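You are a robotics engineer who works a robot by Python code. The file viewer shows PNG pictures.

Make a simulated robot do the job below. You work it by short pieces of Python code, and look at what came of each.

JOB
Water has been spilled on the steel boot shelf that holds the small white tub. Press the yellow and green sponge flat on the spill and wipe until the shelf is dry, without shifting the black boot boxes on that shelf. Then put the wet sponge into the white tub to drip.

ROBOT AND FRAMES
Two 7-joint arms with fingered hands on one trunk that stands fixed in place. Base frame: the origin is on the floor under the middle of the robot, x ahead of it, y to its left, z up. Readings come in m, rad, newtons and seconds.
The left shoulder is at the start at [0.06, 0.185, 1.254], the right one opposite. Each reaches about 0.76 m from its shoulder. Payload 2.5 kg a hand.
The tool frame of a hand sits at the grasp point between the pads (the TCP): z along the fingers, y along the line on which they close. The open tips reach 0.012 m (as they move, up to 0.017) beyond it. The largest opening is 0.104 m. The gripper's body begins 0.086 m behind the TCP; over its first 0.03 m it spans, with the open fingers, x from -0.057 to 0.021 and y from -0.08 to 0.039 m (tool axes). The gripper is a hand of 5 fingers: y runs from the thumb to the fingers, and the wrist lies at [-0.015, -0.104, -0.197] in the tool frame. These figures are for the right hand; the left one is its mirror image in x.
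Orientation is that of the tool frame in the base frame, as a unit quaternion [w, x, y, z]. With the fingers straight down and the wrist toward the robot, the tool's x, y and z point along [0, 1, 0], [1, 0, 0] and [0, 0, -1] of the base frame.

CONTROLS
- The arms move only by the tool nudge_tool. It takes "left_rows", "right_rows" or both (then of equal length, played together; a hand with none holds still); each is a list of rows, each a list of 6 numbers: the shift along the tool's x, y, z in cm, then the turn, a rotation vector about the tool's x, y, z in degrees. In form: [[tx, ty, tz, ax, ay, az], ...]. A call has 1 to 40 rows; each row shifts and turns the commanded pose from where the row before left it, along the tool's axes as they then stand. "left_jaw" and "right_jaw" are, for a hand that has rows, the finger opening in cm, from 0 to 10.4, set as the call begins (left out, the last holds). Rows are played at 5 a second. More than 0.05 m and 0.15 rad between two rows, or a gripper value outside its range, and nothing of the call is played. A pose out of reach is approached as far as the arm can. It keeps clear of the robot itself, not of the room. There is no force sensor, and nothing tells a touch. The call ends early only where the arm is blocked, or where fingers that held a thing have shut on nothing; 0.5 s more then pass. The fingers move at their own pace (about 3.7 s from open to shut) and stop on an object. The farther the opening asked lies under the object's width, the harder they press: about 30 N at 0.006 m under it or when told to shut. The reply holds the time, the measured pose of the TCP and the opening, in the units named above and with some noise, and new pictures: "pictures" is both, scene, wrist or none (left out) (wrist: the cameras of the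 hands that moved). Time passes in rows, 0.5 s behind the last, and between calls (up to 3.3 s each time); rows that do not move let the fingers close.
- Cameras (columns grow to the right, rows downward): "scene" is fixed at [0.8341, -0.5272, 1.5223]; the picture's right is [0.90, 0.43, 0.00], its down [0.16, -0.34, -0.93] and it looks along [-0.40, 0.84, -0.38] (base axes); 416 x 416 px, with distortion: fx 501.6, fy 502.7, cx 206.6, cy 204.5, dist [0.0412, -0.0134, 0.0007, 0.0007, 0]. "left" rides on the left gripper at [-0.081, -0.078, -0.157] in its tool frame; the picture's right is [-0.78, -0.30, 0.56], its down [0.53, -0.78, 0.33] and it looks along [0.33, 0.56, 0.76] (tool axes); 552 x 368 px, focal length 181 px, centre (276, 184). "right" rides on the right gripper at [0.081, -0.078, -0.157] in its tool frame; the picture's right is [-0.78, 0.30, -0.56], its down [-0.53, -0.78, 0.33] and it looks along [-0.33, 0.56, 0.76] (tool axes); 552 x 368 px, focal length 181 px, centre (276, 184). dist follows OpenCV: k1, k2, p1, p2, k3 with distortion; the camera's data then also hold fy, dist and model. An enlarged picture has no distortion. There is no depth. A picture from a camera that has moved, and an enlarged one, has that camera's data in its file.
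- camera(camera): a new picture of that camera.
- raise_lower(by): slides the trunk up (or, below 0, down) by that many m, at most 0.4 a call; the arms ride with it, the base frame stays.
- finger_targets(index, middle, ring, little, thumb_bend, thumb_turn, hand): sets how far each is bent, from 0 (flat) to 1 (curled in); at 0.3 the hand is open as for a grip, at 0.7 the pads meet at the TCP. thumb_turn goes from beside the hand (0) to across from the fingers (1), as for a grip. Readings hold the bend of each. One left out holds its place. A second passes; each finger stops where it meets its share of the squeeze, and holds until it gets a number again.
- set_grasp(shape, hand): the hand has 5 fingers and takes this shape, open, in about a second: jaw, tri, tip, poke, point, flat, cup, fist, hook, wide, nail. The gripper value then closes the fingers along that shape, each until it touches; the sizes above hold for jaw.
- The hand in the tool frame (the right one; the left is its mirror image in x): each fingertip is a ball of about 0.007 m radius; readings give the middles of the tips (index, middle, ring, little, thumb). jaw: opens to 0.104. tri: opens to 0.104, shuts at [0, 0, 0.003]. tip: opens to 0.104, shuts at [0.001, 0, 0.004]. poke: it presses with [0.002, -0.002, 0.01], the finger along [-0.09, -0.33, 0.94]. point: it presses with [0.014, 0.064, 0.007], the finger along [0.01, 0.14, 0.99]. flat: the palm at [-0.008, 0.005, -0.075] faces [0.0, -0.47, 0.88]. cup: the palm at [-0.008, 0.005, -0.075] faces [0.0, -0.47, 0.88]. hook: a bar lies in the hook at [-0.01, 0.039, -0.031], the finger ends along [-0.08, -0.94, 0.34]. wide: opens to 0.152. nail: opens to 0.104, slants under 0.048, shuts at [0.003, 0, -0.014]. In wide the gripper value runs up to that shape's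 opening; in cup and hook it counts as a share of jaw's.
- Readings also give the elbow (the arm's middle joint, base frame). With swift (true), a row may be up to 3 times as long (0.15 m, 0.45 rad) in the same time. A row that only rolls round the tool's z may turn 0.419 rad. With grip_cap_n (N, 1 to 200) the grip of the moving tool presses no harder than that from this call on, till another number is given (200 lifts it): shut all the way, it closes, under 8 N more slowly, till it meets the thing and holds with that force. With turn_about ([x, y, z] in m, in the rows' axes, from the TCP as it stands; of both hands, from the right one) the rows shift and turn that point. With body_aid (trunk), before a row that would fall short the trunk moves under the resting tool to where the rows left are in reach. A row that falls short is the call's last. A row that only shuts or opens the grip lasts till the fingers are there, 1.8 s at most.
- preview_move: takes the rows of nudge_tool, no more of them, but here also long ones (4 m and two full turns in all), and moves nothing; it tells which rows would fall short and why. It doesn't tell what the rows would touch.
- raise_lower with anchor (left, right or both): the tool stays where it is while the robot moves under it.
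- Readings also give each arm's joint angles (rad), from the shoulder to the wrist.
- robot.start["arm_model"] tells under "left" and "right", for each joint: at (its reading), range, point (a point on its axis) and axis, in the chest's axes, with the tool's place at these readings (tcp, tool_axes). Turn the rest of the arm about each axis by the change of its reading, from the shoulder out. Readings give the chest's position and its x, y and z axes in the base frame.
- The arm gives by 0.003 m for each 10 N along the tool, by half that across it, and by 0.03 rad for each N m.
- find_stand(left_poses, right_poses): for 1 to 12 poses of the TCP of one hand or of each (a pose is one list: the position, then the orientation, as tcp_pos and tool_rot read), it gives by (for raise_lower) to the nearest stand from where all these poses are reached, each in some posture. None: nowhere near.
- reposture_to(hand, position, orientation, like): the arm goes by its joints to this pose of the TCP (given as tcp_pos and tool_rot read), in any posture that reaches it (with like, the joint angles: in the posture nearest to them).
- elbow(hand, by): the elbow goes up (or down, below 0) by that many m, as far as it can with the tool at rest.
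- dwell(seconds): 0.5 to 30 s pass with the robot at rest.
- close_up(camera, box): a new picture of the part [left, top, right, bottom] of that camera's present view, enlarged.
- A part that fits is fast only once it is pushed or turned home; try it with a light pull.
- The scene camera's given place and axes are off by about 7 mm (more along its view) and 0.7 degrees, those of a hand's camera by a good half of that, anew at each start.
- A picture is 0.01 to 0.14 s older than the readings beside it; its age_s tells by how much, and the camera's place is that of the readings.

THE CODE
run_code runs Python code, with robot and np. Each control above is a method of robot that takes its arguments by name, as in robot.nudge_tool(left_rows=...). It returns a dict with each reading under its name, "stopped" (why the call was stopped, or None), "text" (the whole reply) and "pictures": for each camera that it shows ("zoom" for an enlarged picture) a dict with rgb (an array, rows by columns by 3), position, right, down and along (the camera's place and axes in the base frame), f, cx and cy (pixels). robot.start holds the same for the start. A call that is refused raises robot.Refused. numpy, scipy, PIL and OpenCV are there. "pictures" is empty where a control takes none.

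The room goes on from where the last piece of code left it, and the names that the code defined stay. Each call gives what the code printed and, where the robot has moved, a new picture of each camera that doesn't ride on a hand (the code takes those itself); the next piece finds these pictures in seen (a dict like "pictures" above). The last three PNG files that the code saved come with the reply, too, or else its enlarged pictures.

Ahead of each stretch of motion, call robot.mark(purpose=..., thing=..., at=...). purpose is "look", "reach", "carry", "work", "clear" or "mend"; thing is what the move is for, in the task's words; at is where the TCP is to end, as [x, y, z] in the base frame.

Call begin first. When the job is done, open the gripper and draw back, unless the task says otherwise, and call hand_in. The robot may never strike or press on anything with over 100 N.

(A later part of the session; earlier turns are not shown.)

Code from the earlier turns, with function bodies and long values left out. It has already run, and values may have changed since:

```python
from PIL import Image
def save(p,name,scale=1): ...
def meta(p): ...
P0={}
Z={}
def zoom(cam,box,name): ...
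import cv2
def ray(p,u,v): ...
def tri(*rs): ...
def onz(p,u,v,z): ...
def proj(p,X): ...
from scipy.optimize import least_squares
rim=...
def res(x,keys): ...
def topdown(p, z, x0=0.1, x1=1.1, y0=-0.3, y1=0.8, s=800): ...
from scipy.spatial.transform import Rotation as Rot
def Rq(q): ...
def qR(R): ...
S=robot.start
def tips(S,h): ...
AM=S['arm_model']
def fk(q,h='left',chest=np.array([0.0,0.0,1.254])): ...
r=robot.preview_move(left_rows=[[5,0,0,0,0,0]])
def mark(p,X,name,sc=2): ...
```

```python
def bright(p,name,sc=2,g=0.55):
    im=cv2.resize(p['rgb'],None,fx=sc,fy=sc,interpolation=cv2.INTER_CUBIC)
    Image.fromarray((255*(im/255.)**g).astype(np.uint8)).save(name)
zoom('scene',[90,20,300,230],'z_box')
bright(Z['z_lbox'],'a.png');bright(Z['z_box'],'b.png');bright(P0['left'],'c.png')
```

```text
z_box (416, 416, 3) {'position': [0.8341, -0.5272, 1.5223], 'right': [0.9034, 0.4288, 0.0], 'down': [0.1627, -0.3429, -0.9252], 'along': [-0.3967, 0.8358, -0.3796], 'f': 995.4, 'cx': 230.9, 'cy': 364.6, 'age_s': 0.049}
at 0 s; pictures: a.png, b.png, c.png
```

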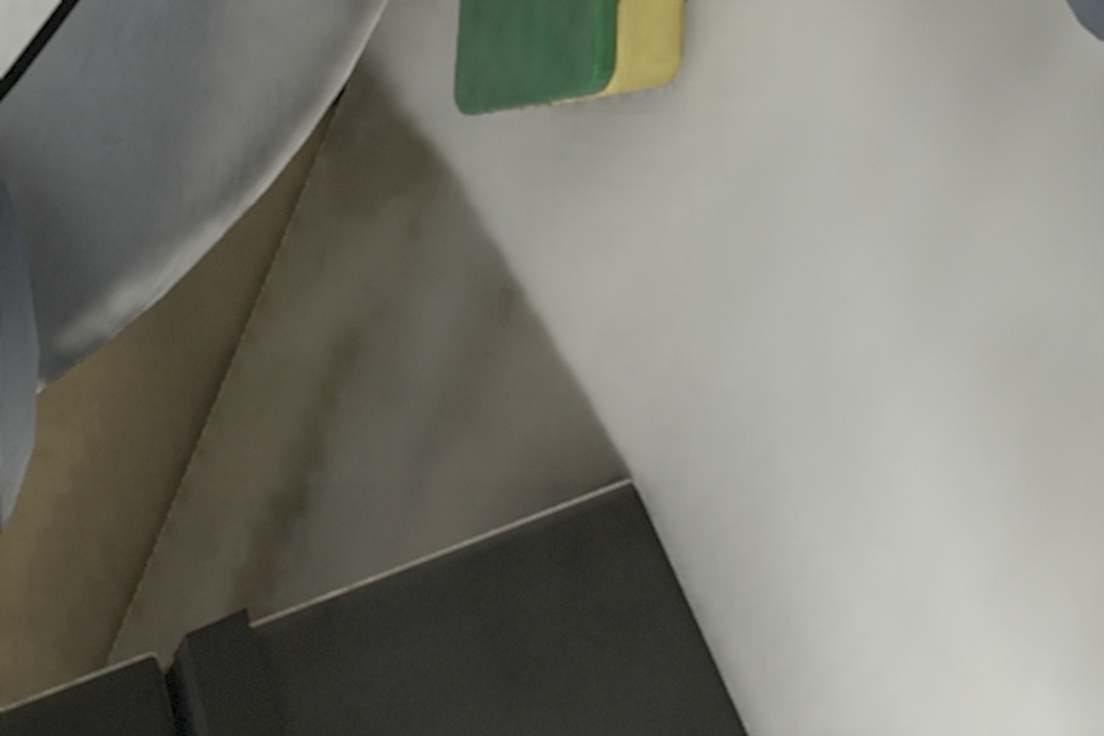

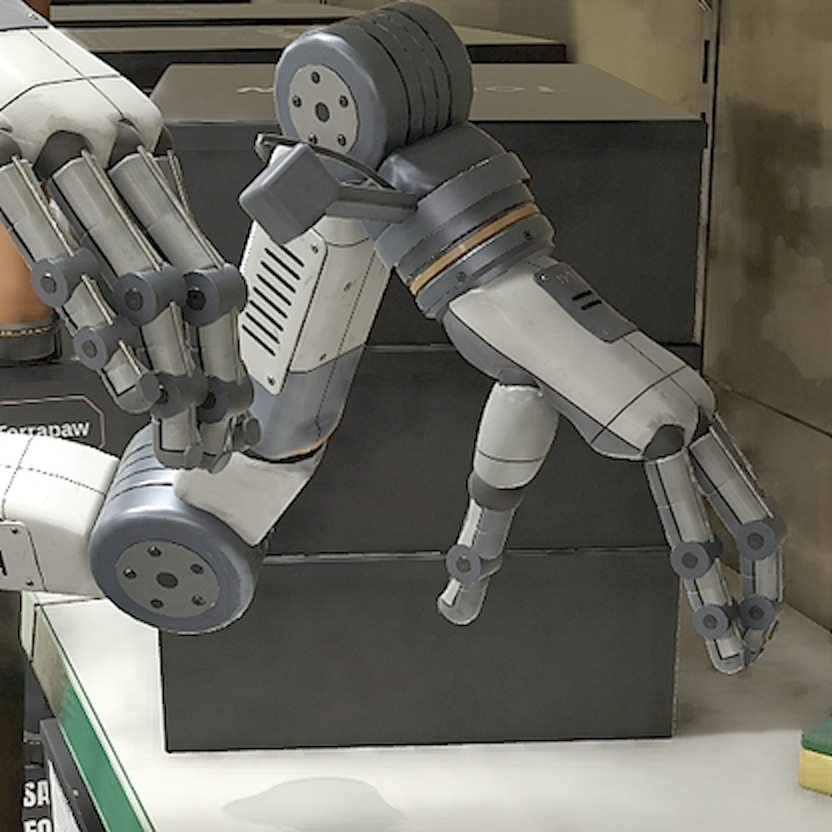

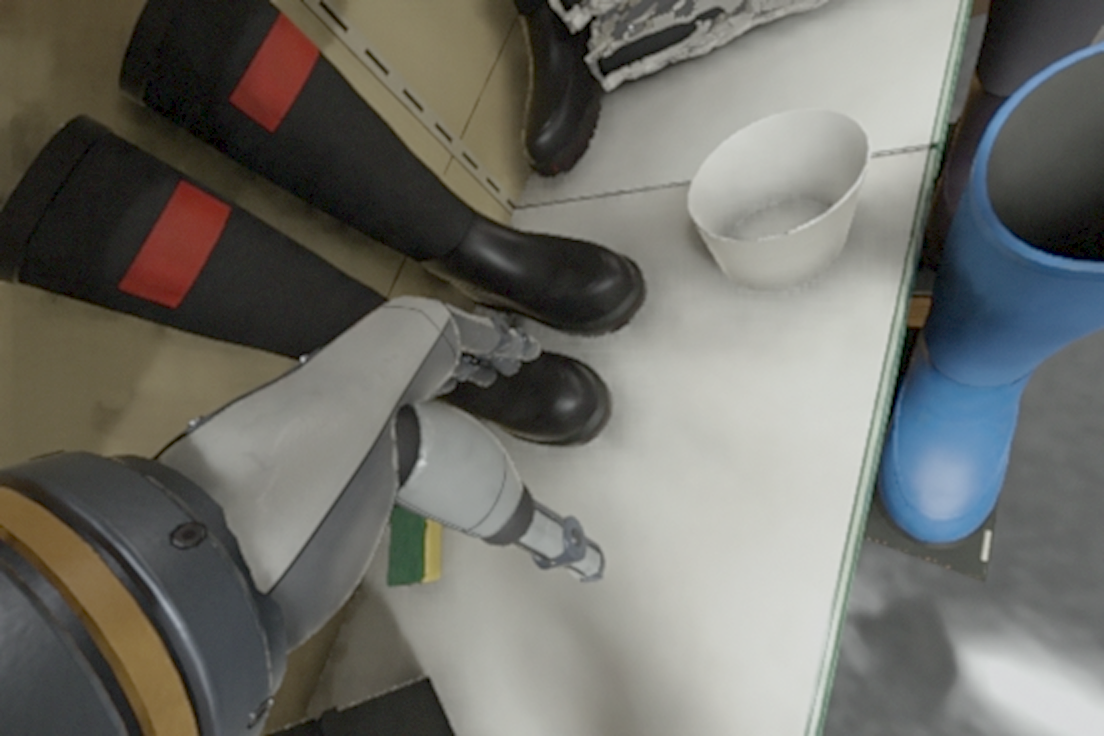

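```python
def corr(p,d):
    B=np.array([p['right'],p['down'],p['along']],float).T
    U,_,Vt=np.linalg.svd(B);B=U@Vt
    B2=B@Rot.from_rotvec(d[3:]).as_matrix()
    q=dict(p);q['position']=np.array(p['position'])+B@d[:3];q['right'],q['down'],q['along']=B2.T
    return q
camof={'z_lh':0,'z_rh':0,'z_sp':0,'z_spill':0,'z_tub':0,'z_box':0,'z_top':0,'z_lf':1,'z_lbox':1,'z_spl':1,'z_tubl':1,'z_rf':2,'z_rl':2,'z_tubr':2}
TL,TR=tips(S,'left'),tips(S,'right')
known=[('z_lh',TL[4],(125,555)),('z_lh',TL[0],(628,650)),('z_rh',TR[4],(135,520)),('z_rh',TR[3],(557,520)),('z_rh',TR[2],(632,628)),('z_rh',TR[1],(688,632)),
('z_lf',TL[0],(499,118)),('z_lf',TL[1],(450,156)),('z_lf',TL[2],(392,181)),('z_lf',TL[3],(294,198)),('z_lf',TL[4],(644,642)),
('z_rf',TR[0],(595,119)),('z_rf',TR[1],(644,155)),('z_rf',TR[2],(703,184)),('z_rf',TR[4],(430,652)),('z_rl',TL[4],(243,458))]
base={'z_tub':[(75,345),(110,383),(160,403),(215,409),(270,398),(310,368)],'z_tubl':[(200,322),(250,338),(310,324),(360,292)],'z_tubr':[(163,235),(185,275),(220,299),(255,305)]}
edge={'z_spill':[(0,48),(185,415)],'z_tubl':[(545,0),(469,367)],'z_rf':[(0,165),(280,98)]}
def unpack(x): return dict(cam=x[:18].reshape(3,6),zs=x[18],tub=x[19:24],box=x[24:26],seam=x[26:28],edge=x[28:30],sp=x[30:36])
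def spc(sp,zs,inset=0.0015):
    cx,cy,a,L,W,H=sp;e=np.array([np.cos(a),np.sin(a),0]);n=np.array([-np.sin(a),np.cos(a),0])
    return lambda i,j,k: np.array([cx,cy,zs])+e*i*(L/2-inset)+n*j*(W/2-inset)+np.array([0,0,H*k])
def rerr(p,X,uv,s):
    o,d=ray(p,*uv); return list(np.cross(X-o,d)/s)
def resid(x):
    u=unpack(x);zs=u['zs'];C={k:corr(Z[k],u['cam'][i]) for k,i in camof.items()};o=[]
    o+=list(u['cam'][0]/np.array([.004,.004,.007,.007,.007,.007]))
    for i in(1,2):o+=list(u['cam'][i]/np.array([.0025,.0025,.004,.005,.005,.005]))
    for k,X,uv in known:o+=rerr(C[k],X,np.array(uv)/2,.0015)
    t=u['tub']
    for k in rim:
        for uv in rim[k]:o.append((np.hypot(*(onz(C[k],*uv,t[2])[:2]-t[:2]))-t[3])/.0015)
        for uv in base[k]:o.append((np.hypot(*(onz(C[k],*uv,zs)[:2]-t[:2]))-t[4])/.002)
    for k in edge:
        for uv in edge[k]:
            P=onz(C[k],*uv,zs);o.append((P[0]*np.cos(u['edge'][0])+P[1]*np.sin(u['edge'][0])-u['edge'][1])/.0015)
    B=np.r_[u['box'],zs];o+=rerr(C['z_lbox'],B,(315.5,240),.001)+rerr(C['z_box'],B,(336.5,368.5),.001)
    B=np.r_[u['seam'],zs];o+=rerr(C['z_tubl'],B,(523,95),.0015)+rerr(C['z_tubr'],B,(394,342),.0015)
    c=spc(u['sp'],zs)
    for ijk,a,b in [((-1,-1,1),(74,153),(288,291)),((-1,1,1),(145,107),(190,306)),((1,1,1),(371,163),(204,95)),((-1,-1,0),(71,231),(328,288)),((1,-1,1),(304,213),None)]:
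        o+=rerr(C['z_sp'],c(*ijk),a,.001)
        if b:o+=rerr(C['z_spl'],c(*ijk),b,.0015)
    return np.array(o)
x0=np.r_[np.zeros(18),1.06,.705,-.015,1.15,.06,.055,.48,.51,.7,-.14,.785,.39,.62,.5,-.17,.095,.062,.032]
s=least_squares(resid,x0,x_scale=0.01);U=unpack(s.x);print(U,2*s.cost,len(s.fun))
print(unpack(np.sqrt(np.diag(np.linalg.inv(s.jac.T@s.jac)))))
zs=U['zs'];C={k:corr(Z[k],U['cam'][i]) for k,i in camof.items()}
spill_px=[(150,186),(165,176),(190,169),(215,157),(255,152),(290,155),(310,163),(320,177),(344,193),(325,208),(300,219),(270,220),(240,213),(210,204),(175,198)]
SP=np.array([onz(C['z_spill'],*uv,zs) for uv in spill_px]);print(SP)
b0=onz(C['z_box'],83,375.5,zs);b1=np.r_[U['box'],zs];print(b0,b1,np.linalg.norm(b1-b0))
eb=(b1-b0)/np.linalg.norm(b1-b0);nb=np.array([eb[1],-eb[0],0]);print(np.degrees(np.arctan2(eb[1],eb[0])))
print(np.c_[(SP-b0)@eb,(SP-b0)@nb])
def onplane(p,uv,P,n):
    o,d=ray(p,*uv);return o+d*((P-o)@n)/(d@n)
for uv in [(706,121),(694,343),(678,548),(150,125)]:
    X=onplane(C['z_box'],np.array(uv)/2,b0,nb);print(X,(X-b0)@eb)
```

```text
{'cam': array([[ 0.0035,  0.0009,  0.0091, -0.0035,  0.0039,  0.0002],
       [ 0.0025,  0.0003,  0.0006,  0.0014,  0.0052, -0.0005],
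       [ 0.0016, -0.    ,  0.0044,  0.0006, -0.0039, -0.0038]]), 'zs': np.float64(1.060531269389569), 'tub': array([ 0.7056, -0.016 ,  1.1509,  0.0597,  0.0508]), 'box': array([0.4835, 0.5237]), 'seam': array([ 0.7036, -0.1453]), 'edge': array([0.7823, 0.396 ]), 'sp': array([ 0.621 ,  0.507 , -0.2027,  0.0945,  0.0624,  0.0306])} 39.453964558665156 162
{'cam': array([[0.0021, 0.002 , 0.0035, 0.0027, 0.0029, 0.0031],
       [0.001 , 0.001 , 0.0013, 0.0037, 0.0035, 0.0027],
       [0.0011, 0.0011, 0.0015, 0.0031, 0.0034, 0.0034]]), 'zs': np.float64(0.0024889256741732835), 'tub': array([0.0013, 0.001 , 0.0014, 0.0004, 0.0012]), 'box': array([0.0017, 0.0042]), 'seam': array([0.0024, 0.0022]), 'edge': array([0.0037, 0.0016]), 'sp': array([0.0015, 0.0038, 0.0118, 0.001 , 0.0016, 0.0011])}
[[0.2947 0.3214 1.0605]
 [0.2952 0.3356 1.0605]
 [0.3025 0.3489 1.0605]
 [0.3067 0.3682 1.0605]
 [0.3229 0.3832 1.0605]
 [0.3419 0.3878 1.0605]
 [0.3565 0.3831 1.0605]
 [0.3696 0.3694 1.0605]
 [0.3899 0.357  1.0605]
 [0.3893 0.3367 1.0605]
 [0.3838 0.3198 1.0605]
 [0.3707 0.3123 1.0605]
 [0.353  0.313  1.0605]
 [0.3339 0.3157 1.0605]
 [0.314  0.3143 1.0605]]
[0.2225 0.3768 1.0605] [0.4835 0.5237 1.0605] 0.2994600752175706
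29.38295687725567
[[0.0357 0.0837]
 [0.0431 0.0716]
 [0.056  0.0636]
 [0.0691 0.0488]
 [0.0906 0.0437]
 [0.1094 0.049 ]
 [0.1198 0.0603]
 [0.1245 0.0786]
 [0.1361 0.0994]
 [0.1256 0.1168]
 [0.1125 0.1288]
 [0.0974 0.1289]
 [0.0824 0.1196]
 [0.0671 0.1079]
 [0.0491 0.0994]]
[0.4857 0.525  1.4126] 0.30200600479221673
[0.4849 0.5245 1.2954] 0.30105511796346857
[0.4815 0.5227 1.1779] 0.2972556637545396
[0.2323 0.3823 1.4123] 0.011199187867948872
at 0 s; pictures: none, as the robot has not moved
```

```python
CS,CL,CR=[corr(P0[c],U['cam'][i]) for i,c in enumerate(['scene','left','right'])]
ne=np.array([np.cos(U['edge'][0]),np.sin(U['edge'][0]),0])
print('wall',[onz(C['z_lbox'],u/2,v/2,zs)@ne for u,v in[(335,115),(108,660)]])
# boot shaft 1: tangent rays
tang=[(CS,(742,130)),(CS,(738,230)),(CS,(730,350)),(CL,(60,298)),(CL,(150,323)),(CL,(260,349)),(CL,(130,146)),(CL,(230,207)),(CL,(340,272))]
def rb(x):
    o=[]
    for p,uv in tang:
        a,d=ray(p,uv[0]/2,uv[1]/2);t=((x[:2]-a[:2])@d[:2])/(d[:2]@d[:2]);X=a+t*d
        o.append(np.hypot(*(X[:2]-x[:2]))-(x[2]+x[3]*(X[2]-1.3)))
    return o
s2=least_squares(rb,[.77,.42,.06,0.05]);print('boot',s2.x,s2.fun)
print('boot top',onplane(CS,(400,44),np.r_[s2.x[:2],0],np.array([0,1,0])))
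for e in(.385,.42,.45):print('upper',e,[onplane(CR,(u/2,v/2),ne*e,ne) for u,v in[(872,0),(985,250),(1075,30)]])
wall=onz(C['z_lbox'],108/2,660/2,zs)@ne
X=onplane(C['z_top'],(348,47),ne*(wall-.005),ne);print('bracket',X)
te=np.array([-ne[1],ne[0],0])
for uv in[(315,8),(222,0)]:Y=onplane(C['z_top'],uv,X,te);print(Y,Y@ne)
RL=Rq(S['left_tool_rot']);pL=np.array(S['left_tcp_pos'])
for n,uv,x in[('iMCP',(515,245),-.010),('iPIP',(560,466),-.018),('iDIP',(598,585),-.016),('itip',(628,650),-.006),('mPIP',(685,430),.0),('mDIP',(687,567),.002),('tIP',(127,476),-.011),('tMCP',(193,330),0),('tbase',(235,130),0),('ttip',(125,555),0)]:
    print(n,RL.T@(onplane(C['z_lh'],np.array(uv)/2,pL+RL[:,0]*x,RL[:,0])-pL))
_,_,pts,ax=fk(S['left_joint angles'])
for i,uv,uv2 in[(3,(168,579),(90,560)),(5,(321,111),(275,100))]:
    X,e=tri(ray(C['z_box'],*np.array(uv)/2),(pts[i],ax[i]));Y=onplane(C['z_box'],np.array(uv2)/2,X,ax[i]);print(i,(X-pts[i])@ax[i],e,np.linalg.norm(Y-X))
```

```text
wall [np.float64(0.8939567621166585), np.float64(0.8935149147164028)]
boot [0.7702 0.3539 0.0445 0.0656] [ 0.0008 -0.0008 -0.0001 -0.      0.001  -0.001  -0.0006 -0.0006  0.0012]
boot top [0.7559 0.3539 1.4472]
upper 0.385 [array([0.5163, 0.0266, 1.5312]), array([ 1.6008, -1.0644,  1.5328]), array([ 0.5935, -0.051 ,  1.5684])]
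upper 0.42 [array([0.5859, 0.0063, 1.5338]), array([ 2.2368, -1.6547,  1.5363]), array([ 0.7033, -0.1119,  1.5905])]
upper 0.45 [array([ 0.6455, -0.0111,  1.5361]), array([ 2.782 , -2.1607,  1.5393]), array([ 0.7975, -0.164 ,  1.6095])]
bracket [0.3593 0.8989 1.4518]
[0.3254 0.8652 1.498 ] 0.8406971418161593
[0.2382 0.7786 1.5074] 0.7177721445185049
iMCP [-0.01    0.0309 -0.0781]
iPIP [-0.018   0.0449 -0.0369]
iDIP [-0.016   0.0534 -0.0126]
itip [-0.006   0.0572  0.0039]
mPIP [-0.      0.0646 -0.0419]
mDIP [ 0.002   0.0662 -0.0127]
tIP [-0.011  -0.0529 -0.0193]
tMCP [-0.     -0.0428 -0.0495]
tbase [-0.     -0.0338 -0.0927]
ttip [-0.     -0.0585  0.0025]
3 0.03686362796713516 [0.0001, 0.0001] 0.0375173817029419
5 0.02926683415549154 [0.0005, 0.0005] 0.024125277760111242
at 0 s; pictures: none, as the robot has not moved
```

```python
m=AM['left'];PT=np.array(m['point'],float);AX=np.array(m['axis'],float);AX/=np.linalg.norm(AX,axis=1)[:,None];Q0=np.array(m['at']);LIM=np.array(m['range']);T0=np.array(m['tcp']);R0=np.array(m['tool_axes'],float).T
KK=[np.array([[0,-a[2],a[1]],[a[2],0,-a[0]],[-a[1],a[0],0]]) for a in AX];K2=[k@k for k in KK]
def FK(q,H):
    R=np.eye(3);t=np.array([0,0,H],float);pts=np.zeros((7,3));ax=np.zeros((7,3))
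    for i in range(7):
        pts[i]=R@PT[i]+t;ax[i]=R@AX[i];a=q[i]-Q0[i]
        R=R@(np.eye(3)+np.sin(a)*KK[i]+(1-np.cos(a))*K2[i]);t=pts[i]-R@PT[i]
    return R@T0+t,R@R0,pts,ax
def swiv(pts):
    u=pts[5]-pts[1];u/=np.linalg.norm(u);dn=np.array([0,0,-1.]);dn-=u*(dn@u);dn/=np.linalg.norm(dn);lf=np.cross(u,dn);e=pts[3]-pts[1]
    return np.arctan2(e@lf,e@dn)   # + = elbow out to the left
def IK(p,R,H,psi,q0):
    def f(q):
        t,r,pts,_=FK(q,H);return np.r_[(t-p)*5,Rot.from_matrix(r@R.T).as_rotvec(),0.2*((swiv(pts)-psi+np.pi)%(2*np.pi)-np.pi)]
    s=least_squares(f,q0,method='lm',max_nfev=300);return s.x,np.linalg.norm(s.fun)
def Rz(a):return Rot.from_euler('z',a,degrees=True).as_matrix()
def Ry(a):return Rot.from_euler('y',a,degrees=True).as_matrix()
def Rx(a):return Rot.from_euler('x',a,degrees=True).as_matrix()
RD=np.array([[-1,0,0],[0,1,0],[0,0,-1.]])   # tool in the sponge frame, no tilt
def Rg(th,be):return Rx(be)@Ry(-th)@RD
def dbox(X):
    X=np.atleast_2d(X);s_=(X-b0)@eb;d=(X-b0)@nb
    q=np.stack([np.abs(s_-.15)-.155,np.abs(d+.2)-.205,X[:,2]-1.415],1)
    return np.linalg.norm(np.maximum(q,0),axis=1)+np.minimum(q.max(1),0)
def dshelf(X):
    X=np.atleast_2d(X);e=.385-X@ne
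    q=np.stack([e,X[:,2]-zs],1);a=np.linalg.norm(np.maximum(q,0),axis=1)+np.minimum(q.max(1),0)
    q=np.stack([e,1.53-X[:,2]],1);b=np.linalg.norm(np.maximum(q,0),axis=1)+np.minimum(q.max(1),0)
    return np.minimum(a,b)
def armclear(pts):
    X=np.r_[np.linspace(pts[1],pts[3],10),np.linspace(pts[3],pts[5],10)];r=np.r_[np.full(9,.045),.05,.05,np.full(9,.04)]
    return (dbox(X)-r).min(),(dshelf(X)-r).min()
def explore(name,p,R,Hs,psis=(-40,-20,0,20,40,60,80),q0=None):
    print(name,p,'wrist',p+R@np.array([.015,-.104,-.197]))
    for H in Hs:
        for ps in psis:
            q,e=IK(p,R,H,np.radians(ps),np.array([1.0,.3,0,1.,0,-1.4,0.]) if q0 is None else q0)
            mg=np.minimum(q-LIM[:,0],LIM[:,1]-q);pts=FK(q,H)[2]
            if e<1e-3 and mg.min()>-0.1:print('  H',H,'psi',ps,np.round(q,2),'mg %.2f'%mg.min(),'clr',np.round(armclear(pts),3),np.round(pts[3],2))
G=Rg(25,5);a_sp=np.degrees(U['sp'][2]);c_sp=np.r_[U['sp'][:2],zs];og=np.array([-.015,0,.025])
explore('pick',c_sp+Rz(a_sp)@og,Rz(a_sp)@G,[1.254,1.35,1.42])
explore('wipe',np.array([.34,.345,zs])+Rz(42)@og,Rz(42)@G,[1.35,1.42,1.5])
```

```text
pick [0.6063 0.51   1.0855] wrist [0.4876 0.4134 1.248 ]
  H 1.254 psi -40 [ 1.19  0.15  0.82  1.   -0.81 -1.11  0.67] mg 0.55 clr [0.053 0.057] [0.31 0.24 1.17]
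  H 1.254 psi -20 [ 1.08  0.27  0.54  1.   -0.57 -1.21  0.81] mg 0.68 clr [0.053 0.038] [0.3  0.27 1.15]
  H 1.254 psi 0 [ 1.01  0.43  0.25  1.   -0.31 -1.29  0.97] mg 0.72 clr [0.038 0.031] [0.28 0.3  1.14]
  H 1.254 psi 20 [ 1.    0.59 -0.05  1.   -0.05 -1.32  1.15] mg 0.69 clr [0.001 0.038] [0.26 0.33 1.15]
  H 1.254 psi 40 [ 1.04  0.75 -0.39  1.    0.21 -1.3   1.32] mg 0.70 clr [-0.032  0.057] [0.24 0.36 1.17]
  H 1.254 psi 60 [ 1.17  0.88 -0.79  1.    0.46 -1.25  1.49] mg 0.76 clr [-0.057  0.086] [0.23 0.38 1.2 ]
  H 1.254 psi 80 [ 1.41  0.97 -1.29  1.    0.71 -1.15  1.64] mg 0.85 clr [-0.069  0.121] [0.23 0.4  1.23]
  H 1.35 psi -40 [ 1.03  0.14  0.9   0.9  -0.8  -0.89  0.75] mg 0.55 clr [0.053 0.115] [0.29 0.24 1.23]
  H 1.35 psi -20 [ 0.93  0.25  0.6   0.9  -0.57 -0.98  0.9 ] mg 0.65 clr [0.053 0.098] [0.28 0.26 1.21]
  H 1.35 psi 0 [ 0.86  0.39  0.31  0.9  -0.35 -1.05  1.06] mg 0.79 clr [0.038 0.093] [0.26 0.29 1.2 ]
  H 1.35 psi 20 [ 0.84  0.53  0.01  0.9  -0.11 -1.09  1.23] mg 0.86 clr [0.005 0.098] [0.25 0.32 1.21]
  H 1.35 psi 40 [ 0.87  0.68 -0.33  0.9   0.12 -1.09  1.4 ] mg 0.86 clr [-0.025  0.115] [0.24 0.35 1.23]
  H 1.35 psi 60 [ 0.96  0.81 -0.71  0.9   0.35 -1.05  1.57] mg 0.86 clr [-0.046  0.14 ] [0.23 0.37 1.25]
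  H 1.35 psi 80 [ 1.15  0.89 -1.16  0.9   0.58 -0.98  1.74] mg 0.86 clr [-0.057  0.148] [0.23 0.38 1.28]
  H 1.42 psi -40 [ 0.98  0.2   0.94  0.67 -0.88 -0.68  0.91] mg 0.60 clr [0.053 0.148] [0.28 0.25 1.28]
  H 1.42 psi -20 [ 0.9   0.28  0.63  0.67 -0.64 -0.76  1.04] mg 0.63 clr [0.053 0.148] [0.27 0.27 1.27]
  H 1.42 psi 0 [ 0.84  0.38  0.32  0.67 -0.41 -0.82  1.18] mg 0.63 clr [0.038 0.148] [0.26 0.29 1.27]
  H 1.42 psi 20 [ 0.82  0.49 -0.01  0.67 -0.19 -0.85  1.32] mg 0.63 clr [0.015 0.148] [0.25 0.31 1.27]
  H 1.42 psi 40 [ 0.84  0.6  -0.35  0.67  0.04 -0.86  1.48] mg 0.63 clr [-0.006  0.148] [0.24 0.33 1.28]
  H 1.42 psi 60 [ 0.92  0.69 -0.72  0.67  0.27 -0.84  1.63] mg 0.63 clr [-0.021  0.148] [0.24 0.35 1.3 ]
  H 1.42 psi 80 [ 1.04  0.76 -1.13  0.67  0.5  -0.8   1.78] mg 0.63 clr [-0.029  0.135] [0.24 0.36 1.32]
wipe [0.3289 0.335  1.0855] wrist [0.3362 0.182  1.248 ]
  H 1.35 psi -20 [ 0.21 -0.3   0.17  2.12 -1.33 -1.92  1.58] mg 0.09 clr [0.177 0.121] [0.13 0.11 1.1 ]
  H 1.42 psi -20 [ 0.08 -0.29  0.19  1.97 -1.19 -1.81  1.83] mg 0.12 clr [0.173 0.141] [0.1  0.11 1.16]
  H 1.42 psi 0 [ 0.05 -0.   -0.01  1.97 -0.95 -2.07  1.98] mg -0.06 clr [0.147 0.132] [0.09 0.18 1.15]
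  H 1.5 psi -20 [ 0.01 -0.26  0.22  1.73 -1.1  -1.65  2.09] mg 0.14 clr [0.171 0.149] [0.08 0.12 1.24]
  H 1.5 psi 0 [-0.01  0.   -0.01  1.73 -0.85 -1.87  2.25] mg 0.13 clr [0.147 0.149] [0.08 0.18 1.23]
  H 1.5 psi 20 [ 0.02  0.26 -0.25  1.73 -0.54 -2.05  2.47] mg -0.04 clr [0.112 0.149] [0.08 0.25 1.24]
at 0 s; pictures: none, as the robot has not moved
```

```python
def handpts(w,wl=None):
    # spheres (tool frame, left hand) at opening w
    out=[]
    F={'i':([[-.012,.031,-.078],[-.009,.045,-.037],[-.007,.053,-.0126],[-.006,.058,.003]],1),
       'm':([[.010,.033,-.082],[.010,.0646,-.042],[.011,.066,-.0127],[.011,.0584,.004]],1),
       'r':([[.030,.030,-.082],[.029,.061,-.045],[.028,.065,-.017],[.028,.060,0]],1),
       'l':([[.048,.022,-.083],[.046,.043,-.053],[.044,.052,-.034],[.043,.057,-.019]],1),
       't':([[0,-.034,-.093],[0,-.043,-.05],[0,-.053,-.019],[0,-.059,.002]],-1)}
    for k,(P,sg) in F.items():
        P=np.array(P);ww=wl if(k=='l' and wl is not None) else w
        ang=np.degrees((.104-ww)/2/np.linalg.norm(P[3]-P[0]))*sg
        P=(P-P[0])@Rx(ang).T+P[0]
        rr=[.011,.0095,.0085,.0075] if k!='t' else[.017,.013,.0095,.008]
        for i in range(3):
            for t in np.linspace(0,1,5):out.append(np.r_[P[i]*(1-t)+P[i+1]*t,rr[i]*(1-t)+rr[i+1]*t])
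    for x in(-.005,.017,.04):
        for t in np.linspace(0,1,4):out.append([x,.02-.06*t,-.085-.045*t,.019])
    out+=[[.015,-.065,-.148,.04],[.015,-.104,-.197,.04],[-.087,-.087,-.169,.028]]
    return np.array(out)
SPG=np.array([[i*.0463,j*.0302,k*.0306] for i in np.linspace(-1,1,7) for j in(-1,1) for k in(0,1)])
tubc=U['tub'][:2];ztop=U['tub'][2]
def dtub(X):
    r=np.hypot(*(X[:,:2]-tubc).T);P=np.c_[r,X[:,2]];a=np.array([.050,zs]);b=np.array([.059,ztop]);t=np.clip((P-a)@(b-a)/((b-a)@(b-a)),0,1)
    return np.linalg.norm(P-a-t[:,None]*(b-a),axis=1)-.001
from scipy.optimize import minimize
def release(G,og,Rs,cl=.005,w=.074):
    hp=handpts(w);hs=hp[:,:3]@G.T+og
    def con(x):
        X=SPG@Rs.T+x;r=np.hypot(*(X[:,:2]-tubc).T)
        return np.r_[dtub(hs@Rs.T+x)-hp[:,3]-cl,.049+.1*(X[:,2]-zs)-r-cl+np.maximum(X[:,2]-ztop,0),X[:,2]-zs-.005]*100
    s=minimize(lambda x:x[2]*10,np.r_[tubc,1.19],constraints={'type':'ineq','fun':con},method='SLSQP')
    x=s.x;return x,(SPG@Rs.T+x)[:,2].min()-zs-.003,s.success
for th,be,ox in[(25,5,-.015),(20,3,-.015),(30,6,-.017),(25,5,-.005)]:
  for al in(50,60,70,80,90):
    for roll in(0,10):
        Rs=Rx(roll)@Ry(al);G_=Rg(th,be);o_=np.array([ox,0,.025]);x,drop,ok=release(G_,o_,Rs)
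        w=x+Rs@(o_+G_@np.array([.015,-.104,-.197]))-np.r_[tubc,0]
        print(th,ox,al,roll,'drop %.3f'%drop,ok,x-np.r_[tubc,0],'wrist',round(np.hypot(w[0],w[1]),3),round(w[2],3),round(np.degrees(np.arctan2(w[1],w[0]))))
```

```text
25 -0.015 50 0 drop 0.030 True [-0.0143  0.      1.1286] wrist 0.132 1.335 -64
25 -0.015 50 10 drop 0.047 True [-0.0256 -0.0157  1.1502] wrist 0.175 1.333 -75
25 -0.015 60 0 drop -0.097 False [-0.0178  0.0057  1.007 ] wrist 0.144 1.198 -52
25 -0.015 60 10 drop 0.043 True [-0.0235 -0.0173  1.1514] wrist 0.187 1.319 -64
25 -0.015 70 0 drop 0.040 True [-0.0261 -0.0155  1.1468] wrist 0.175 1.316 -50
25 -0.015 70 10 drop 0.007 False [-0.0466 -0.0052  1.1184] wrist 0.177 1.264 -59
25 -0.015 80 0 drop 0.022 True [-0.0226 -0.0001  1.1315] wrist 0.186 1.274 -40
25 -0.015 80 10 drop 0.019 True [-0.0286  0.0042  1.1329] wrist 0.194 1.253 -45
25 -0.015 90 0 drop 0.030 True [-0.0317  0.001   1.1402] wrist 0.195 1.252 -37
25 -0.015 90 10 drop 0.030 True [-0.0253  0.0034  1.1442] wrist 0.21 1.234 -39
20 -0.015 50 0 drop 0.030 True [-0.0143 -0.      1.1287] wrist 0.137 1.331 -56
20 -0.015 50 10 drop 0.046 True [-0.0248 -0.0152  1.1494] wrist 0.175 1.329 -68
20 -0.015 60 0 drop 0.023 True [-0.0126 -0.0004  1.1262] wrist 0.159 1.309 -45
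20 -0.015 60 10 drop 0.042 True [-0.0235 -0.0172  1.1505] wrist 0.19 1.311 -58
20 -0.015 70 0 drop -0.014 False [0.0462 0.0076 1.0932] wrist 0.227 1.252 -28
20 -0.015 70 10 drop -0.100 False [-0.1202  0.0622  1.0113] wrist 0.084 1.148 -66
20 -0.015 80 0 drop 0.024 True [-0.0273  0.0008  1.1328] wrist 0.189 1.262 -36
20 -0.015 80 10 drop -0.051 False [-0.1157  0.0245  1.0628] wrist 0.127 1.171 -60
20 -0.015 90 0 drop 0.034 True [-0.0342  0.0005  1.1435] wrist 0.2 1.24 -34
20 -0.015 90 10 drop 0.032 True [-0.0267  0.0028  1.1467] wrist 0.213 1.222 -36
30 -0.017 50 0 drop 0.001 False [-0.0171  0.0025  1.1003] wrist 0.123 1.312 -73
30 -0.017 50 10 drop 0.046 True [-0.0249 -0.0152  1.1495] wrist 0.173 1.337 -81
30 -0.017 60 0 drop -0.055 False [0.034  0.0186 1.0489] wrist 0.159 1.248 -40
30 -0.017 60 10 drop 0.015 True [-0.0226  0.006   1.1233] wrist 0.161 1.299 -66
30 -0.017 70 0 drop 0.019 True [-0.0123 -0.0008  1.1263] wrist 0.163 1.307 -48
30 -0.017 70 10 drop 0.012 True [-0.0243  0.0053  1.1234] wrist 0.175 1.281 -56
30 -0.017 80 0 drop 0.020 True [-0.0184 -0.0007  1.1294] wrist 0.18 1.287 -42
30 -0.017 80 10 drop 0.016 True [-0.028   0.0047  1.1293] wrist 0.188 1.263 -49
30 -0.017 90 0 drop -0.081 False [0.0219 0.0078 1.0291] wrist 0.228 1.158 -30
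30 -0.017 90 10 drop 0.026 True [-0.0226  0.0045  1.14  ] wrist 0.206 1.246 -42
25 -0.005 50 0 drop 0.034 True [-0.0143 -0.0006  1.1327] wrist 0.135 1.331 -62
25 -0.005 50 10 drop 0.024 True [-0.0196  0.0042  1.1279] wrist 0.158 1.303 -68
25 -0.005 60 0 drop 0.031 True [-0.0136 -0.0007  1.1343] wrist 0.154 1.316 -51
25 -0.005 60 10 drop 0.051 True [-0.0269 -0.0201  1.1594] wrist 0.189 1.318 -63
25 -0.005 70 0 drop -0.038 False [ 0.0105 -0.0243  1.0688] wrist 0.209 1.229 -43
25 -0.005 70 10 drop 0.024 True [-0.0283  0.0032  1.1357] wrist 0.181 1.273 -51
25 -0.005 80 0 drop 0.054 True [-0.0222  0.0174  1.163 ] wrist 0.177 1.296 -35
25 -0.005 80 10 drop 0.029 True [-0.0304  0.0025  1.1426] wrist 0.194 1.253 -45
25 -0.005 90 0 drop 0.040 True [-0.0317  0.001   1.1502] wrist 0.195 1.252 -37
25 -0.005 90 10 drop 0.038 True [-0.0287  0.0021  1.1525] wrist 0.207 1.232 -40
at 0 s; pictures: none, as the robot has not moved
```

```python
from scipy.spatial.transform import Slerp
G=Rg(27,5);og=np.array([-.016,0,.025])
def path(p0,R0_,p1,R1_,n,ease=True):
    t=np.arange(1,n+1)/n
    if ease:t=0.5*t+0.5*(3*t**2-2*t**3)
    sl=Slerp([0,1],Rot.from_matrix([R0_,R1_]))
    return [(np.array(p0)*(1-a)+np.array(p1)*a,sl(min(a,1)).as_matrix()) for a in t]
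def rows_of(p,R,poses):
    out=[]
    for p1,R1 in poses:
        out.append([float(v) for v in np.r_[R.T@(p1-p)*100,np.degrees(Rot.from_matrix(R.T@R1).as_rotvec())]]);p,R=p1,R1
    return out
def dboot(X):
    a=np.hypot(*(X[:,:2]-[.770,.354]).T)-.062
    A=np.array([.675,.245,1.085]);B=np.array([.77,.354,1.14]);t=np.clip((X-A)@(B-A)/((B-A)@(B-A)),0,1)
    b=np.linalg.norm(X-A-t[:,None]*(B-A),axis=1)-.06
    A=np.array([.77,.15,1.085]);B=np.array([.87,.26,1.14]);t=np.clip((X-A)@(B-A)/((B-A)@(B-A)),0,1)
    c=np.linalg.norm(X-A-t[:,None]*(B-A),axis=1)-.06
    return np.minimum(np.minimum(a,b),c)
def handclear(p,R,w):
    h=handpts(w);X=h[:,:3]@R.T+p
    return [(f(X)-h[:,3]).min() for f in(dbox,dboot,dshelf,dtub)]
def sim(q,H,poses,w=.104,show=True):
    q=np.array(q,float)
    for p,R in poses:
        for _ in range(40):
            t,r,pts,ax=FK(q,H);e=np.r_[p-t,Rot.from_matrix(R@r.T).as_rotvec()]
            J=np.r_[np.cross(ax,t-pts).T,ax.T];q=q+0.4*J.T@np.linalg.solve(J@J.T+1e-5*np.eye(6),e)
        if show:print(np.round(p,3),np.round(q,2),'psi %.0f'%np.degrees(swiv(pts)),np.round(armclear(pts),3),np.round(handclear(p,R,w),3))
    return q
Rp=Rz(a_sp)@G;pp=c_sp+Rz(a_sp)@og;ppre=pp+[0,0,.06]
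ps=path(pL,RL,ppre,Rp,14)
sim(S['left_joint angles'],1.254,ps)
print(robot.preview_move(left_rows=rows_of(pL,RL,ps))['text'])
Rw=Rz(42)@G;pw=np.array([.34,.345,zs])+Rz(42)@og
Rs=Rz(-135)@Rx(10)@Ry(68);Rt=Rs@G;pt=np.r_[tubc,1.126]+Rz(-135)@[-.022,.005,0]+Rs@og
P7=lambda p,R:[float(v) for v in p]+qR(R)
for L in [[(pp,Rp)],[(pw,Rw)],[(pt,Rt)],[(pp,Rp),(pw,Rw)],[(pp,Rp),(pw,Rw),(pt,Rt)]]:
    print(robot.find_stand(left_poses=[P7(*a) for a in L])['text'])
explore('tub',pt,Rt,[1.254,1.35,1.42,1.45],psis=(0,30),q0=np.array([1.,0,0,.6,0,-1,-1.]))
```

```text
[0.563 0.2   1.248] [ 1.41  0.36 -0.39  1.35  0.55 -1.96  0.34] psi 28 [0.077 0.047] [0.214 0.104 0.047 0.187]
[0.566 0.218 1.242] [ 1.38  0.4  -0.37  1.38  0.52 -1.94  0.38] psi 28 [0.069 0.055] [0.201 0.096 0.055 0.202]
[0.569 0.24  1.235] [ 1.33  0.44 -0.35  1.41  0.49 -1.92  0.43] psi 28 [0.058 0.066] [0.185 0.087 0.066 0.223]
[0.572 0.265 1.227] [ 1.29  0.48 -0.32  1.44  0.46 -1.89  0.48] psi 27 [0.045 0.077] [0.169 0.08  0.077 0.248]
[0.576 0.291 1.218] [ 1.24  0.52 -0.29  1.45  0.42 -1.85  0.54] psi 27 [0.032 0.084] [0.153 0.073 0.09  0.275]
[0.579 0.319 1.209] [ 1.19  0.56 -0.26  1.45  0.37 -1.8   0.61] psi 27 [0.021 0.076] [0.136 0.069 0.103 0.287]
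[0.583 0.348 1.199] [ 1.15  0.59 -0.23  1.44  0.33 -1.75  0.68] psi 26 [0.011 0.068] [0.12  0.07  0.117 0.302]
[0.587 0.377 1.19 ] [ 1.11  0.61 -0.2   1.41  0.28 -1.7   0.75] psi 26 [0.003 0.063] [0.094 0.081 0.111 0.316]
[0.591 0.405 1.18 ] [ 1.09  0.63 -0.18  1.36  0.23 -1.65  0.83] psi 26 [-0.003  0.059] [0.07  0.098 0.102 0.327]
[0.595 0.432 1.172] [ 1.08  0.64 -0.16  1.3   0.18 -1.59  0.9 ] psi 25 [-0.006  0.057] [0.051 0.115 0.094 0.34 ]
[0.598 0.456 1.163] [ 1.07  0.64 -0.14  1.24  0.13 -1.54  0.97] psi 24 [-0.008  0.057] [0.036 0.113 0.086 0.354]
[0.601 0.478 1.156] [ 1.08  0.64 -0.13  1.16  0.09 -1.49  1.03] psi 23 [-0.008  0.059] [0.024 0.106 0.079 0.369]
[0.603 0.496 1.15 ] [ 1.1   0.64 -0.13  1.09  0.05 -1.45  1.09] psi 23 [-0.007  0.062] [0.017 0.103 0.074 0.382]
[0.605 0.51  1.146] [ 1.12  0.64 -0.13  1.02  0.02 -1.41  1.13] psi 22 [-0.006  0.066] [0.012 0.103 0.07  0.392]
every row is in reach
left fingertips at the last pose, as now bent (base frame): [[0.624, 0.564, 1.15], [0.61, 0.569, 1.142], [0.594, 0.574, 1.138], [0.571, 0.574, 1.148], [0.595, 0.452, 1.138]]
by: 0.0
by: -0.2
by: 0.0
by: None
by: None
tub [ 0.7096 -0.0131  1.1498] wrist [0.5311 0.0112 1.2818]
  H 1.254 psi 0 [ 1.21 -0.33 -0.12  0.81 -0.14 -0.95 -0.69] mg 0.07 clr [0.184 0.108] [0.3  0.09 1.18]
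  H 1.254 psi 30 [ 1.28 -0.14 -0.59  0.81  0.19 -0.95 -0.43] mg 0.26 clr [0.167 0.097] [0.32 0.14 1.19]
  H 1.35 psi 0 [ 1.03 -0.31 -0.18  0.77 -0.17 -0.74 -0.64] mg 0.10 clr [0.184 0.156] [0.29 0.1  1.24]
  H 1.35 psi 30 [ 1.11 -0.13 -0.65  0.77  0.1  -0.75 -0.35] mg 0.27 clr [0.167 0.149] [0.31 0.14 1.25]
  H 1.42 psi 0 [ 1.   -0.3  -0.19  0.56 -0.24 -0.51 -0.56] mg 0.10 clr [0.184 0.181] [0.29 0.1  1.3 ]
  H 1.42 psi 30 [ 1.06 -0.17 -0.68  0.56  0.01 -0.52 -0.26] mg 0.23 clr [0.173 0.179] [0.3  0.13 1.3 ]
  H 1.45 psi 0 [ 1.05 -0.31 -0.17  0.34 -0.34 -0.35 -0.44] mg 0.09 clr [0.184 0.164] [0.29 0.1  1.34]
  H 1.45 psi 30 [ 1.09 -0.23 -0.68  0.34 -0.06 -0.37 -0.19] mg 0.17 clr [0.18  0.157] [0.3  0.11 1.34]
at 0 s; pictures: scene
```

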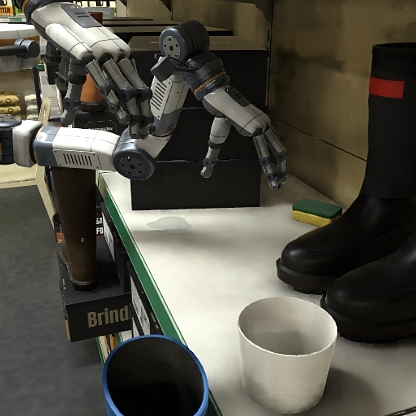

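```python
G=Rg(18,6);og=np.array([-.014,0,.025])
Rp=Rz(a_sp)@G;pp=c_sp+Rz(a_sp)@og;ppre=pp+[0,0,.055]
print(handclear(pp,Rp,.09),handclear(ppre,Rp,.09))
explore('pre',ppre,Rp,[1.254,1.35],psis=(-30,-15,0,15))
Rw=Rz(40)@G;pw=np.array([.34,.345,zs])+Rz(40)@og
explore('wipe',pw,Rw,[1.46,1.5,1.54],psis=(-20,-10,0,10,20,30))
print(handclear(pw,Rw,.062))
for H in(1.46,1.5,1.54):
    dz=np.array([0,0,1.254-H])
    print(H,robot.find_stand(left_poses=[P7(pw+dz,Rw)])['text'])
    ps=path(pL,RL,np.array([.45,.33,1.12])+dz,Rz(10)@G,10)+path(np.array([.45,.33,1.12])+dz,Rz(10)@G,pw+dz,Rw,8)+[(pw+dz-eb*.04,Rw),(pw+dz+eb*.05,Rw),(pw+dz+eb*.05+nb*.05,Rw),(pw+dz-eb*.03+nb*.05,Rw)]
    print(robot.preview_move(left_rows=rows_of(pL,RL,ps))['text'])
```

```text
[np.float64(0.027886784109189506), np.float64(0.0708324175776649), np.float64(0.00819924661486083), np.float64(0.3540690887965673)] [np.float64(0.027886784109189506), np.float64(0.0708324175776649), np.float64(0.06319924661486076), np.float64(0.3736127918864315)]
pre [0.6073 0.5098 1.1405] wrist [0.509  0.4049 1.3114]
  H 1.254 psi -30 [ 1.33  0.25  0.59  0.81 -0.84 -1.27  0.76] mg 0.65 clr [0.071 0.099] [0.32 0.26 1.21]
  H 1.254 psi -15 [ 1.29  0.34  0.37  0.81 -0.62 -1.34  0.84] mg 0.67 clr [0.07 0.09] [0.31 0.28 1.2 ]
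  H 1.254 psi 0 [ 1.26  0.44  0.13  0.81 -0.4  -1.39  0.93] mg 0.62 clr [0.048 0.087] [0.3 0.3 1.2]
  H 1.254 psi 15 [ 1.26  0.54 -0.11  0.81 -0.18 -1.42  1.03] mg 0.59 clr [0.026 0.09 ] [0.29 0.32 1.2 ]
  H 1.35 psi -30 [ 1.13  0.21  0.68  0.83 -0.83 -1.1   0.82] mg 0.62 clr [0.071 0.143] [0.3  0.25 1.25]
  H 1.35 psi -15 [ 1.08  0.3   0.45  0.83 -0.62 -1.17  0.9 ] mg 0.70 clr [0.07  0.135] [0.29 0.27 1.25]
  H 1.35 psi 0 [ 1.04  0.4   0.22  0.83 -0.42 -1.23  1.  ] mg 0.78 clr [0.047 0.132] [0.28 0.29 1.24]
  H 1.35 psi 15 [ 1.03  0.5  -0.01  0.83 -0.22 -1.26  1.11] mg 0.75 clr [0.024 0.135] [0.27 0.31 1.25]
wipe [0.3293 0.336  1.0855] wrist [0.3505 0.1938 1.2564]
  H 1.46 psi -20 [ 0.11 -0.27  0.25  1.83 -1.13 -1.79  1.82] mg 0.14 clr [0.167 0.15 ] [0.11 0.12 1.2 ]
  H 1.46 psi -10 [ 0.08 -0.13  0.14  1.83 -1.   -1.91  1.89] mg 0.10 clr [0.156 0.148] [0.1  0.15 1.19]
  H 1.46 psi 0 [ 0.07  0.    0.03  1.83 -0.87 -2.02  1.98] mg -0.02 clr [0.141 0.145] [0.1  0.19 1.19]
  H 1.5 psi -20 [ 0.08 -0.25  0.27  1.7  -1.08 -1.7   1.95] mg 0.15 clr [0.166 0.156] [0.1  0.12 1.24]
  H 1.5 psi -10 [ 0.05 -0.13  0.15  1.7  -0.96 -1.82  2.02] mg 0.19 clr [0.155 0.155] [0.09 0.15 1.23]
  H 1.5 psi 0 [ 0.04  0.    0.03  1.7  -0.82 -1.92  2.11] mg 0.09 clr [0.141 0.154] [0.09 0.19 1.23]
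  H 1.5 psi 10 [ 0.05  0.13 -0.09  1.7  -0.66 -2.01  2.21] mg -0.00 clr [0.123 0.154] [0.09 0.22 1.23]
  H 1.5 psi 20 [ 0.07  0.26 -0.21  1.7  -0.49 -2.09  2.34] mg -0.08 clr [0.104 0.155] [0.1  0.25 1.24]
  H 1.54 psi -20 [ 0.08 -0.24  0.29  1.55 -1.05 -1.62  2.07] mg 0.17 clr [0.164 0.156] [0.1  0.13 1.28]
  H 1.54 psi -10 [ 0.05 -0.12  0.16  1.55 -0.92 -1.72  2.14] mg 0.28 clr [0.154 0.156] [0.09 0.16 1.27]
  H 1.54 psi 0 [ 0.04  0.    0.03  1.55 -0.78 -1.82  2.22] mg 0.19 clr [0.14  0.156] [0.09 0.19 1.27]
  H 1.54 psi 10 [ 0.04  0.12 -0.1   1.55 -0.63 -1.9   2.32] mg 0.11 clr [0.125 0.156] [0.09 0.22 1.27]
  H 1.54 psi 20 [ 0.06  0.24 -0.23  1.55 -0.47 -1.96  2.43] mg 0.05 clr [0.108 0.156] [0.1  0.24 1.28]
  H 1.54 psi 30 [ 0.1   0.35 -0.37  1.55 -0.3  -2.01  2.56] mg -0.00 clr [0.089 0.151] [0.1  0.27 1.29]
[np.float64(0.0271770703501878), np.float64(0.22365793385598917), np.float64(0.008136138859346616), np.float64(0.32786885581406544)]
1.46 by: 0.0
left hand would fall short: row 15, 16, 17, 18, 19, 20, 21, 22 (row 15: joint 6, 7 at its end (1 is at the shoulder); short by 0.014 m and 0.07 rad; another posture of the arm reaches the last pose; with body_aid the robot looks for a place from which the rows are in reach)
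left fingertips at the last pose, as now bent (base frame): [[0.296, 0.325, 0.884], [0.283, 0.316, 0.878], [0.269, 0.306, 0.877], [0.256, 0.29, 0.89], [0.366, 0.232, 0.871]]
1.5 by: 0.0
left hand would fall short: row 22 (row 22: the arm would meet the robot's body; short by 0.004 m and 0.0 rad; another posture of the arm reaches the last pose; with body_aid the robot looks for a place from which the rows are in reach)
left fingertips at the last pose, as now bent (base frame): [[0.296, 0.325, 0.844], [0.283, 0.316, 0.838], [0.269, 0.306, 0.837], [0.256, 0.29, 0.85], [0.366, 0.232, 0.831]]
1.54 by: 0.0
every row is in reach
left fingertips at the last pose, as now bent (base frame): [[0.296, 0.325, 0.804], [0.283, 0.316, 0.798], [0.269, 0.306, 0.797], [0.256, 0.289, 0.81], [0.366, 0.232, 0.791]]
at 0 s; pictures: scene
```

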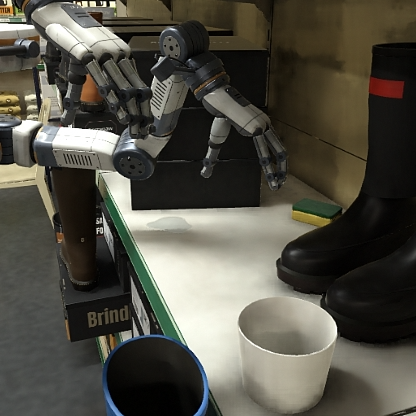

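```python
qs=np.array(S['left_joint angles'])
qpre,e=IK(ppre,Rp,1.254,np.radians(-18),np.array([1.29,.34,.37,.81,-.62,-1.34,.84]));print(qpre,e)
for t in np.linspace(0,1,13):
    q=qs*(1-t)+qpre*t;p,R,pts,_=FK(q,1.254);print(np.round(p,3),np.round(armclear(pts),3),np.round(handclear(p,R,.104),3))
```

```text
[ 1.2936  0.3194  0.4113  0.8092 -0.6669 -1.3274  0.8188] 3.0066754290703797e-15
[0.562 0.186 1.253] [0.084 0.04 ] [0.227 0.111 0.04  0.175]
[0.58  0.209 1.257] [0.083 0.043] [0.212 0.098 0.043 0.198]
[0.596 0.235 1.258] [0.082 0.047] [0.197 0.071 0.047 0.225]
[0.609 0.263 1.257] [0.081 0.053] [0.182 0.049 0.053 0.248]
[0.619 0.293 1.253] [0.08  0.061] [0.167 0.033 0.061 0.259]
[0.626 0.323 1.246] [0.08  0.071] [0.152 0.025 0.071 0.273]
[0.631 0.354 1.237] [0.079 0.082] [0.133 0.032 0.082 0.29 ]
[0.632 0.384 1.225] [0.078 0.095] [0.111 0.051 0.095 0.309]
[0.631 0.413 1.211] [0.077 0.105] [0.09  0.078 0.109 0.329]
[0.627 0.441 1.195] [0.076 0.102] [0.071 0.076 0.119 0.35 ]
[0.622 0.466 1.178] [0.075 0.099] [0.054 0.07  0.102 0.359]
[0.615 0.489 1.159] [0.074 0.095] [0.04  0.069 0.083 0.367]
[0.607 0.51  1.141] [0.071 0.092] [0.028 0.071 0.064 0.374]
at 0 s; pictures: none, as the robot has not moved
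```

```python
pR=np.array(S['right_tcp_pos']);RR=Rq(S['right_tool_rot'])
sl=Slerp([0,1],Rot.from_matrix([RL,Rp]))
pm=np.array([.585,.33,1.18]);Rm=sl(.7).as_matrix()
ps=path(pL,RL,pm,Rm,10);pr=path(pR,RR,np.array([.41,-.21,1.30]),RR,10)
qm=sim(qs,1.254,ps)
for t in np.linspace(0,1,9):
    q=qm*(1-t)+qpre*t;p,R,pts,_=FK(q,1.254);print(np.round(p,3),np.round(armclear(pts),3),np.round(handclear(p,R,.094),3))
print(robot.preview_move(left_rows=rows_of(pL,RL,ps),right_rows=rows_of(pR,RR,pr))['text'])
```

```text
[0.563 0.195 1.248] [ 1.42  0.35 -0.4   1.35  0.54 -1.96  0.35] psi 29 [0.079 0.046] [0.22  0.105 0.046 0.183]
[0.565 0.208 1.242] [ 1.38  0.38 -0.4   1.38  0.5  -1.96  0.41] psi 29 [0.074 0.055] [0.213 0.097 0.055 0.194]
[0.567 0.223 1.234] [ 1.35  0.4  -0.39  1.42  0.46 -1.95  0.48] psi 29 [0.068 0.065] [0.206 0.088 0.065 0.209]
[0.57  0.24  1.225] [ 1.31  0.43 -0.38  1.45  0.41 -1.94  0.55] psi 30 [0.061 0.076] [0.199 0.08  0.076 0.227]
[0.573 0.258 1.216] [ 1.27  0.45 -0.37  1.47  0.35 -1.92  0.63] psi 30 [0.054 0.088] [0.193 0.072 0.088 0.247]
[0.576 0.276 1.207] [ 1.23  0.47 -0.37  1.48  0.29 -1.91  0.71] psi 30 [0.047 0.08 ] [0.187 0.068 0.1   0.251]
[0.579 0.293 1.199] [ 1.2   0.48 -0.36  1.48  0.24 -1.89  0.79] psi 31 [0.042 0.074] [0.171 0.066 0.111 0.255]
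[0.581 0.308 1.191] [ 1.18  0.49 -0.36  1.47  0.19 -1.88  0.86] psi 31 [0.039 0.069] [0.157 0.068 0.114 0.26 ]
[0.583 0.321 1.185] [ 1.16  0.5  -0.35  1.45  0.15 -1.87  0.92] psi 31 [0.037 0.065] [0.146 0.071 0.107 0.261]
[0.585 0.33  1.18 ] [ 1.15  0.5  -0.35  1.44  0.12 -1.86  0.96] psi 31 [0.035 0.063] [0.137 0.075 0.102 0.262]
[0.585 0.33  1.18 ] [0.035 0.063] [0.139 0.074 0.102 0.262]
[0.596 0.361 1.193] [0.041 0.067] [0.115 0.08  0.114 0.289]
[0.602 0.392 1.201] [0.046 0.071] [0.09  0.092 0.122 0.314]
[0.606 0.422 1.203] [0.05  0.074] [0.068 0.1   0.124 0.336]
[0.607 0.448 1.199] [0.055 0.078] [0.05  0.09  0.12  0.353]
[0.607 0.471 1.19 ] [0.06  0.082] [0.038 0.083 0.111 0.366]
[0.606 0.49  1.177] [0.065 0.085] [0.03  0.079 0.098 0.374]
[0.606 0.503 1.16 ] [0.069 0.088] [0.027 0.076 0.082 0.377]
[0.607 0.51  1.141] [0.071 0.092] [0.028 0.071 0.063 0.374]
every row is in reach
left fingertips at the last pose, as now bent (base frame): [[0.624, 0.372, 1.185], [0.612, 0.383, 1.181], [0.598, 0.394, 1.181], [0.58, 0.401, 1.196], [0.552, 0.281, 1.171]]
right fingertips at the last pose, as now bent (base frame): [[0.468, -0.204, 1.296], [0.469, -0.221, 1.295], [0.469, -0.238, 1.299], [0.467, -0.253, 1.318], [0.351, -0.21, 1.297]]
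at 0 s; pictures: scene
```

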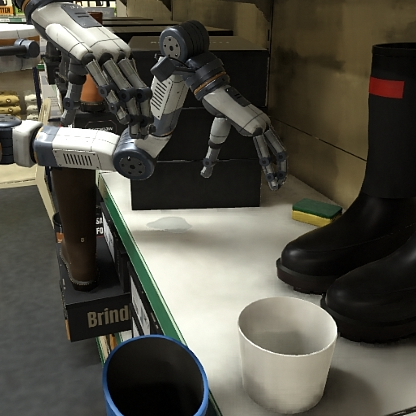

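```python
pm=np.array([.575,.275,1.19]);Rm=sl(.7).as_matrix()
ps=path(pL,RL,pm,Rm,9);pr=path(pR,RR,np.array([.41,-.21,1.30]),RR,9)
qm=sim(qs,1.254,ps)
print(np.abs(np.linalg.norm(np.array(rows_of(pL,RL,ps))[:,3:],axis=1)).max())
explore('mid',pm,Rm,[1.254],psis=(0,30,45,60))
for t in np.linspace(0,1,9):
    q=qm*(1-t)+qpre*t;p,R,pts,_=FK(q,1.254);print(np.round(p,3),np.round(armclear(pts),3),np.round(handclear(p,R,.094),3))
print(robot.preview_move(left_rows=rows_of(pL,RL,ps),right_rows=rows_of(pR,RR,pr))['text'])
```

```text
[0.562 0.193 1.248] [ 1.42  0.35 -0.4   1.36  0.53 -1.97  0.37] psi 29 [0.081 0.046] [0.222 0.106 0.046 0.181]
[0.564 0.202 1.242] [ 1.38  0.36 -0.4   1.4   0.49 -1.97  0.44] psi 29 [0.077 0.055] [0.219 0.098 0.055 0.19 ]
[0.565 0.212 1.234] [ 1.34  0.38 -0.4   1.45  0.43 -1.97  0.53] psi 30 [0.073 0.066] [0.216 0.09  0.066 0.202]
[0.567 0.224 1.226] [ 1.3   0.39 -0.4   1.48  0.36 -1.97  0.63] psi 31 [0.07  0.077] [0.215 0.083 0.077 0.217]
[0.569 0.237 1.217] [ 1.27  0.41 -0.41  1.51  0.29 -1.98  0.73] psi 31 [0.066 0.086] [0.215 0.076 0.089 0.23 ]
[0.571 0.249 1.209] [ 1.24  0.41 -0.41  1.52  0.23 -1.98  0.83] psi 32 [0.063 0.078] [0.206 0.071 0.1   0.228]
[0.573 0.26  1.201] [ 1.21  0.42 -0.41  1.53  0.16 -1.98  0.92] psi 32 [0.062 0.072] [0.196 0.068 0.11  0.227]
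[0.574 0.269 1.195] [ 1.19  0.42 -0.42  1.52  0.11 -1.99  0.99] psi 32 [0.061 0.068] [0.187 0.068 0.117 0.227]
[0.575 0.275 1.19 ] [ 1.18  0.41 -0.42  1.52  0.08 -1.99  1.04] psi 32 [0.061 0.065] [0.181 0.068 0.112 0.227]
7.696681026242953
mid [0.575 0.275 1.19 ] wrist [0.4568 0.2041 1.3656]
  H 1.254 psi 0 [ 1.1   0.04  0.02  1.52 -0.49 -1.91  0.63] mg 0.10 clr [0.132 0.044] [0.31 0.2  1.15]
  H 1.254 psi 30 [ 1.17  0.39 -0.38  1.52  0.03 -1.99  1.01] mg 0.01 clr [0.067 0.061] [0.3  0.28 1.17]
  H 1.254 psi 45 [ 1.26  0.54 -0.62  1.52  0.3  -1.96  1.21] mg 0.04 clr [0.033 0.087] [0.29 0.31 1.2 ]
  H 1.254 psi 60 [ 1.41  0.67 -0.9   1.52  0.55 -1.89  1.38] mg 0.12 clr [0.005 0.12 ] [0.28 0.34 1.23]
[0.575 0.275 1.19 ] [0.061 0.065] [0.182 0.068 0.112 0.229]
[0.59  0.311 1.204] [0.063 0.069] [0.155 0.077 0.116 0.249]
[0.601 0.348 1.212] [0.065 0.073] [0.126 0.076 0.113 0.277]
[0.607 0.385 1.214] [0.067 0.076] [0.098 0.089 0.113 0.306]
[0.609 0.42  1.209] [0.068 0.08 ] [0.072 0.093 0.117 0.335]
[0.609 0.45  1.198] [0.07  0.083] [0.051 0.082 0.12  0.355]
[0.608 0.476 1.183] [0.071 0.086] [0.038 0.076 0.105 0.367]
[0.607 0.496 1.163] [0.072 0.089] [0.03  0.073 0.086 0.373]
[0.607 0.51  1.141] [0.071 0.092] [0.028 0.071 0.063 0.374]
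every row is in reach
left fingertips at the last pose, as now bent (base frame): [[0.614, 0.317, 1.195], [0.602, 0.328, 1.191], [0.588, 0.339, 1.191], [0.57, 0.346, 1.206], [0.542, 0.226, 1.181]]
right fingertips at the last pose, as now bent (base frame): [[0.468, -0.204, 1.297], [0.469, -0.221, 1.296], [0.469, -0.238, 1.3], [0.467, -0.253, 1.319], [0.351, -0.21, 1.298]]
at 0 s; pictures: scene
```

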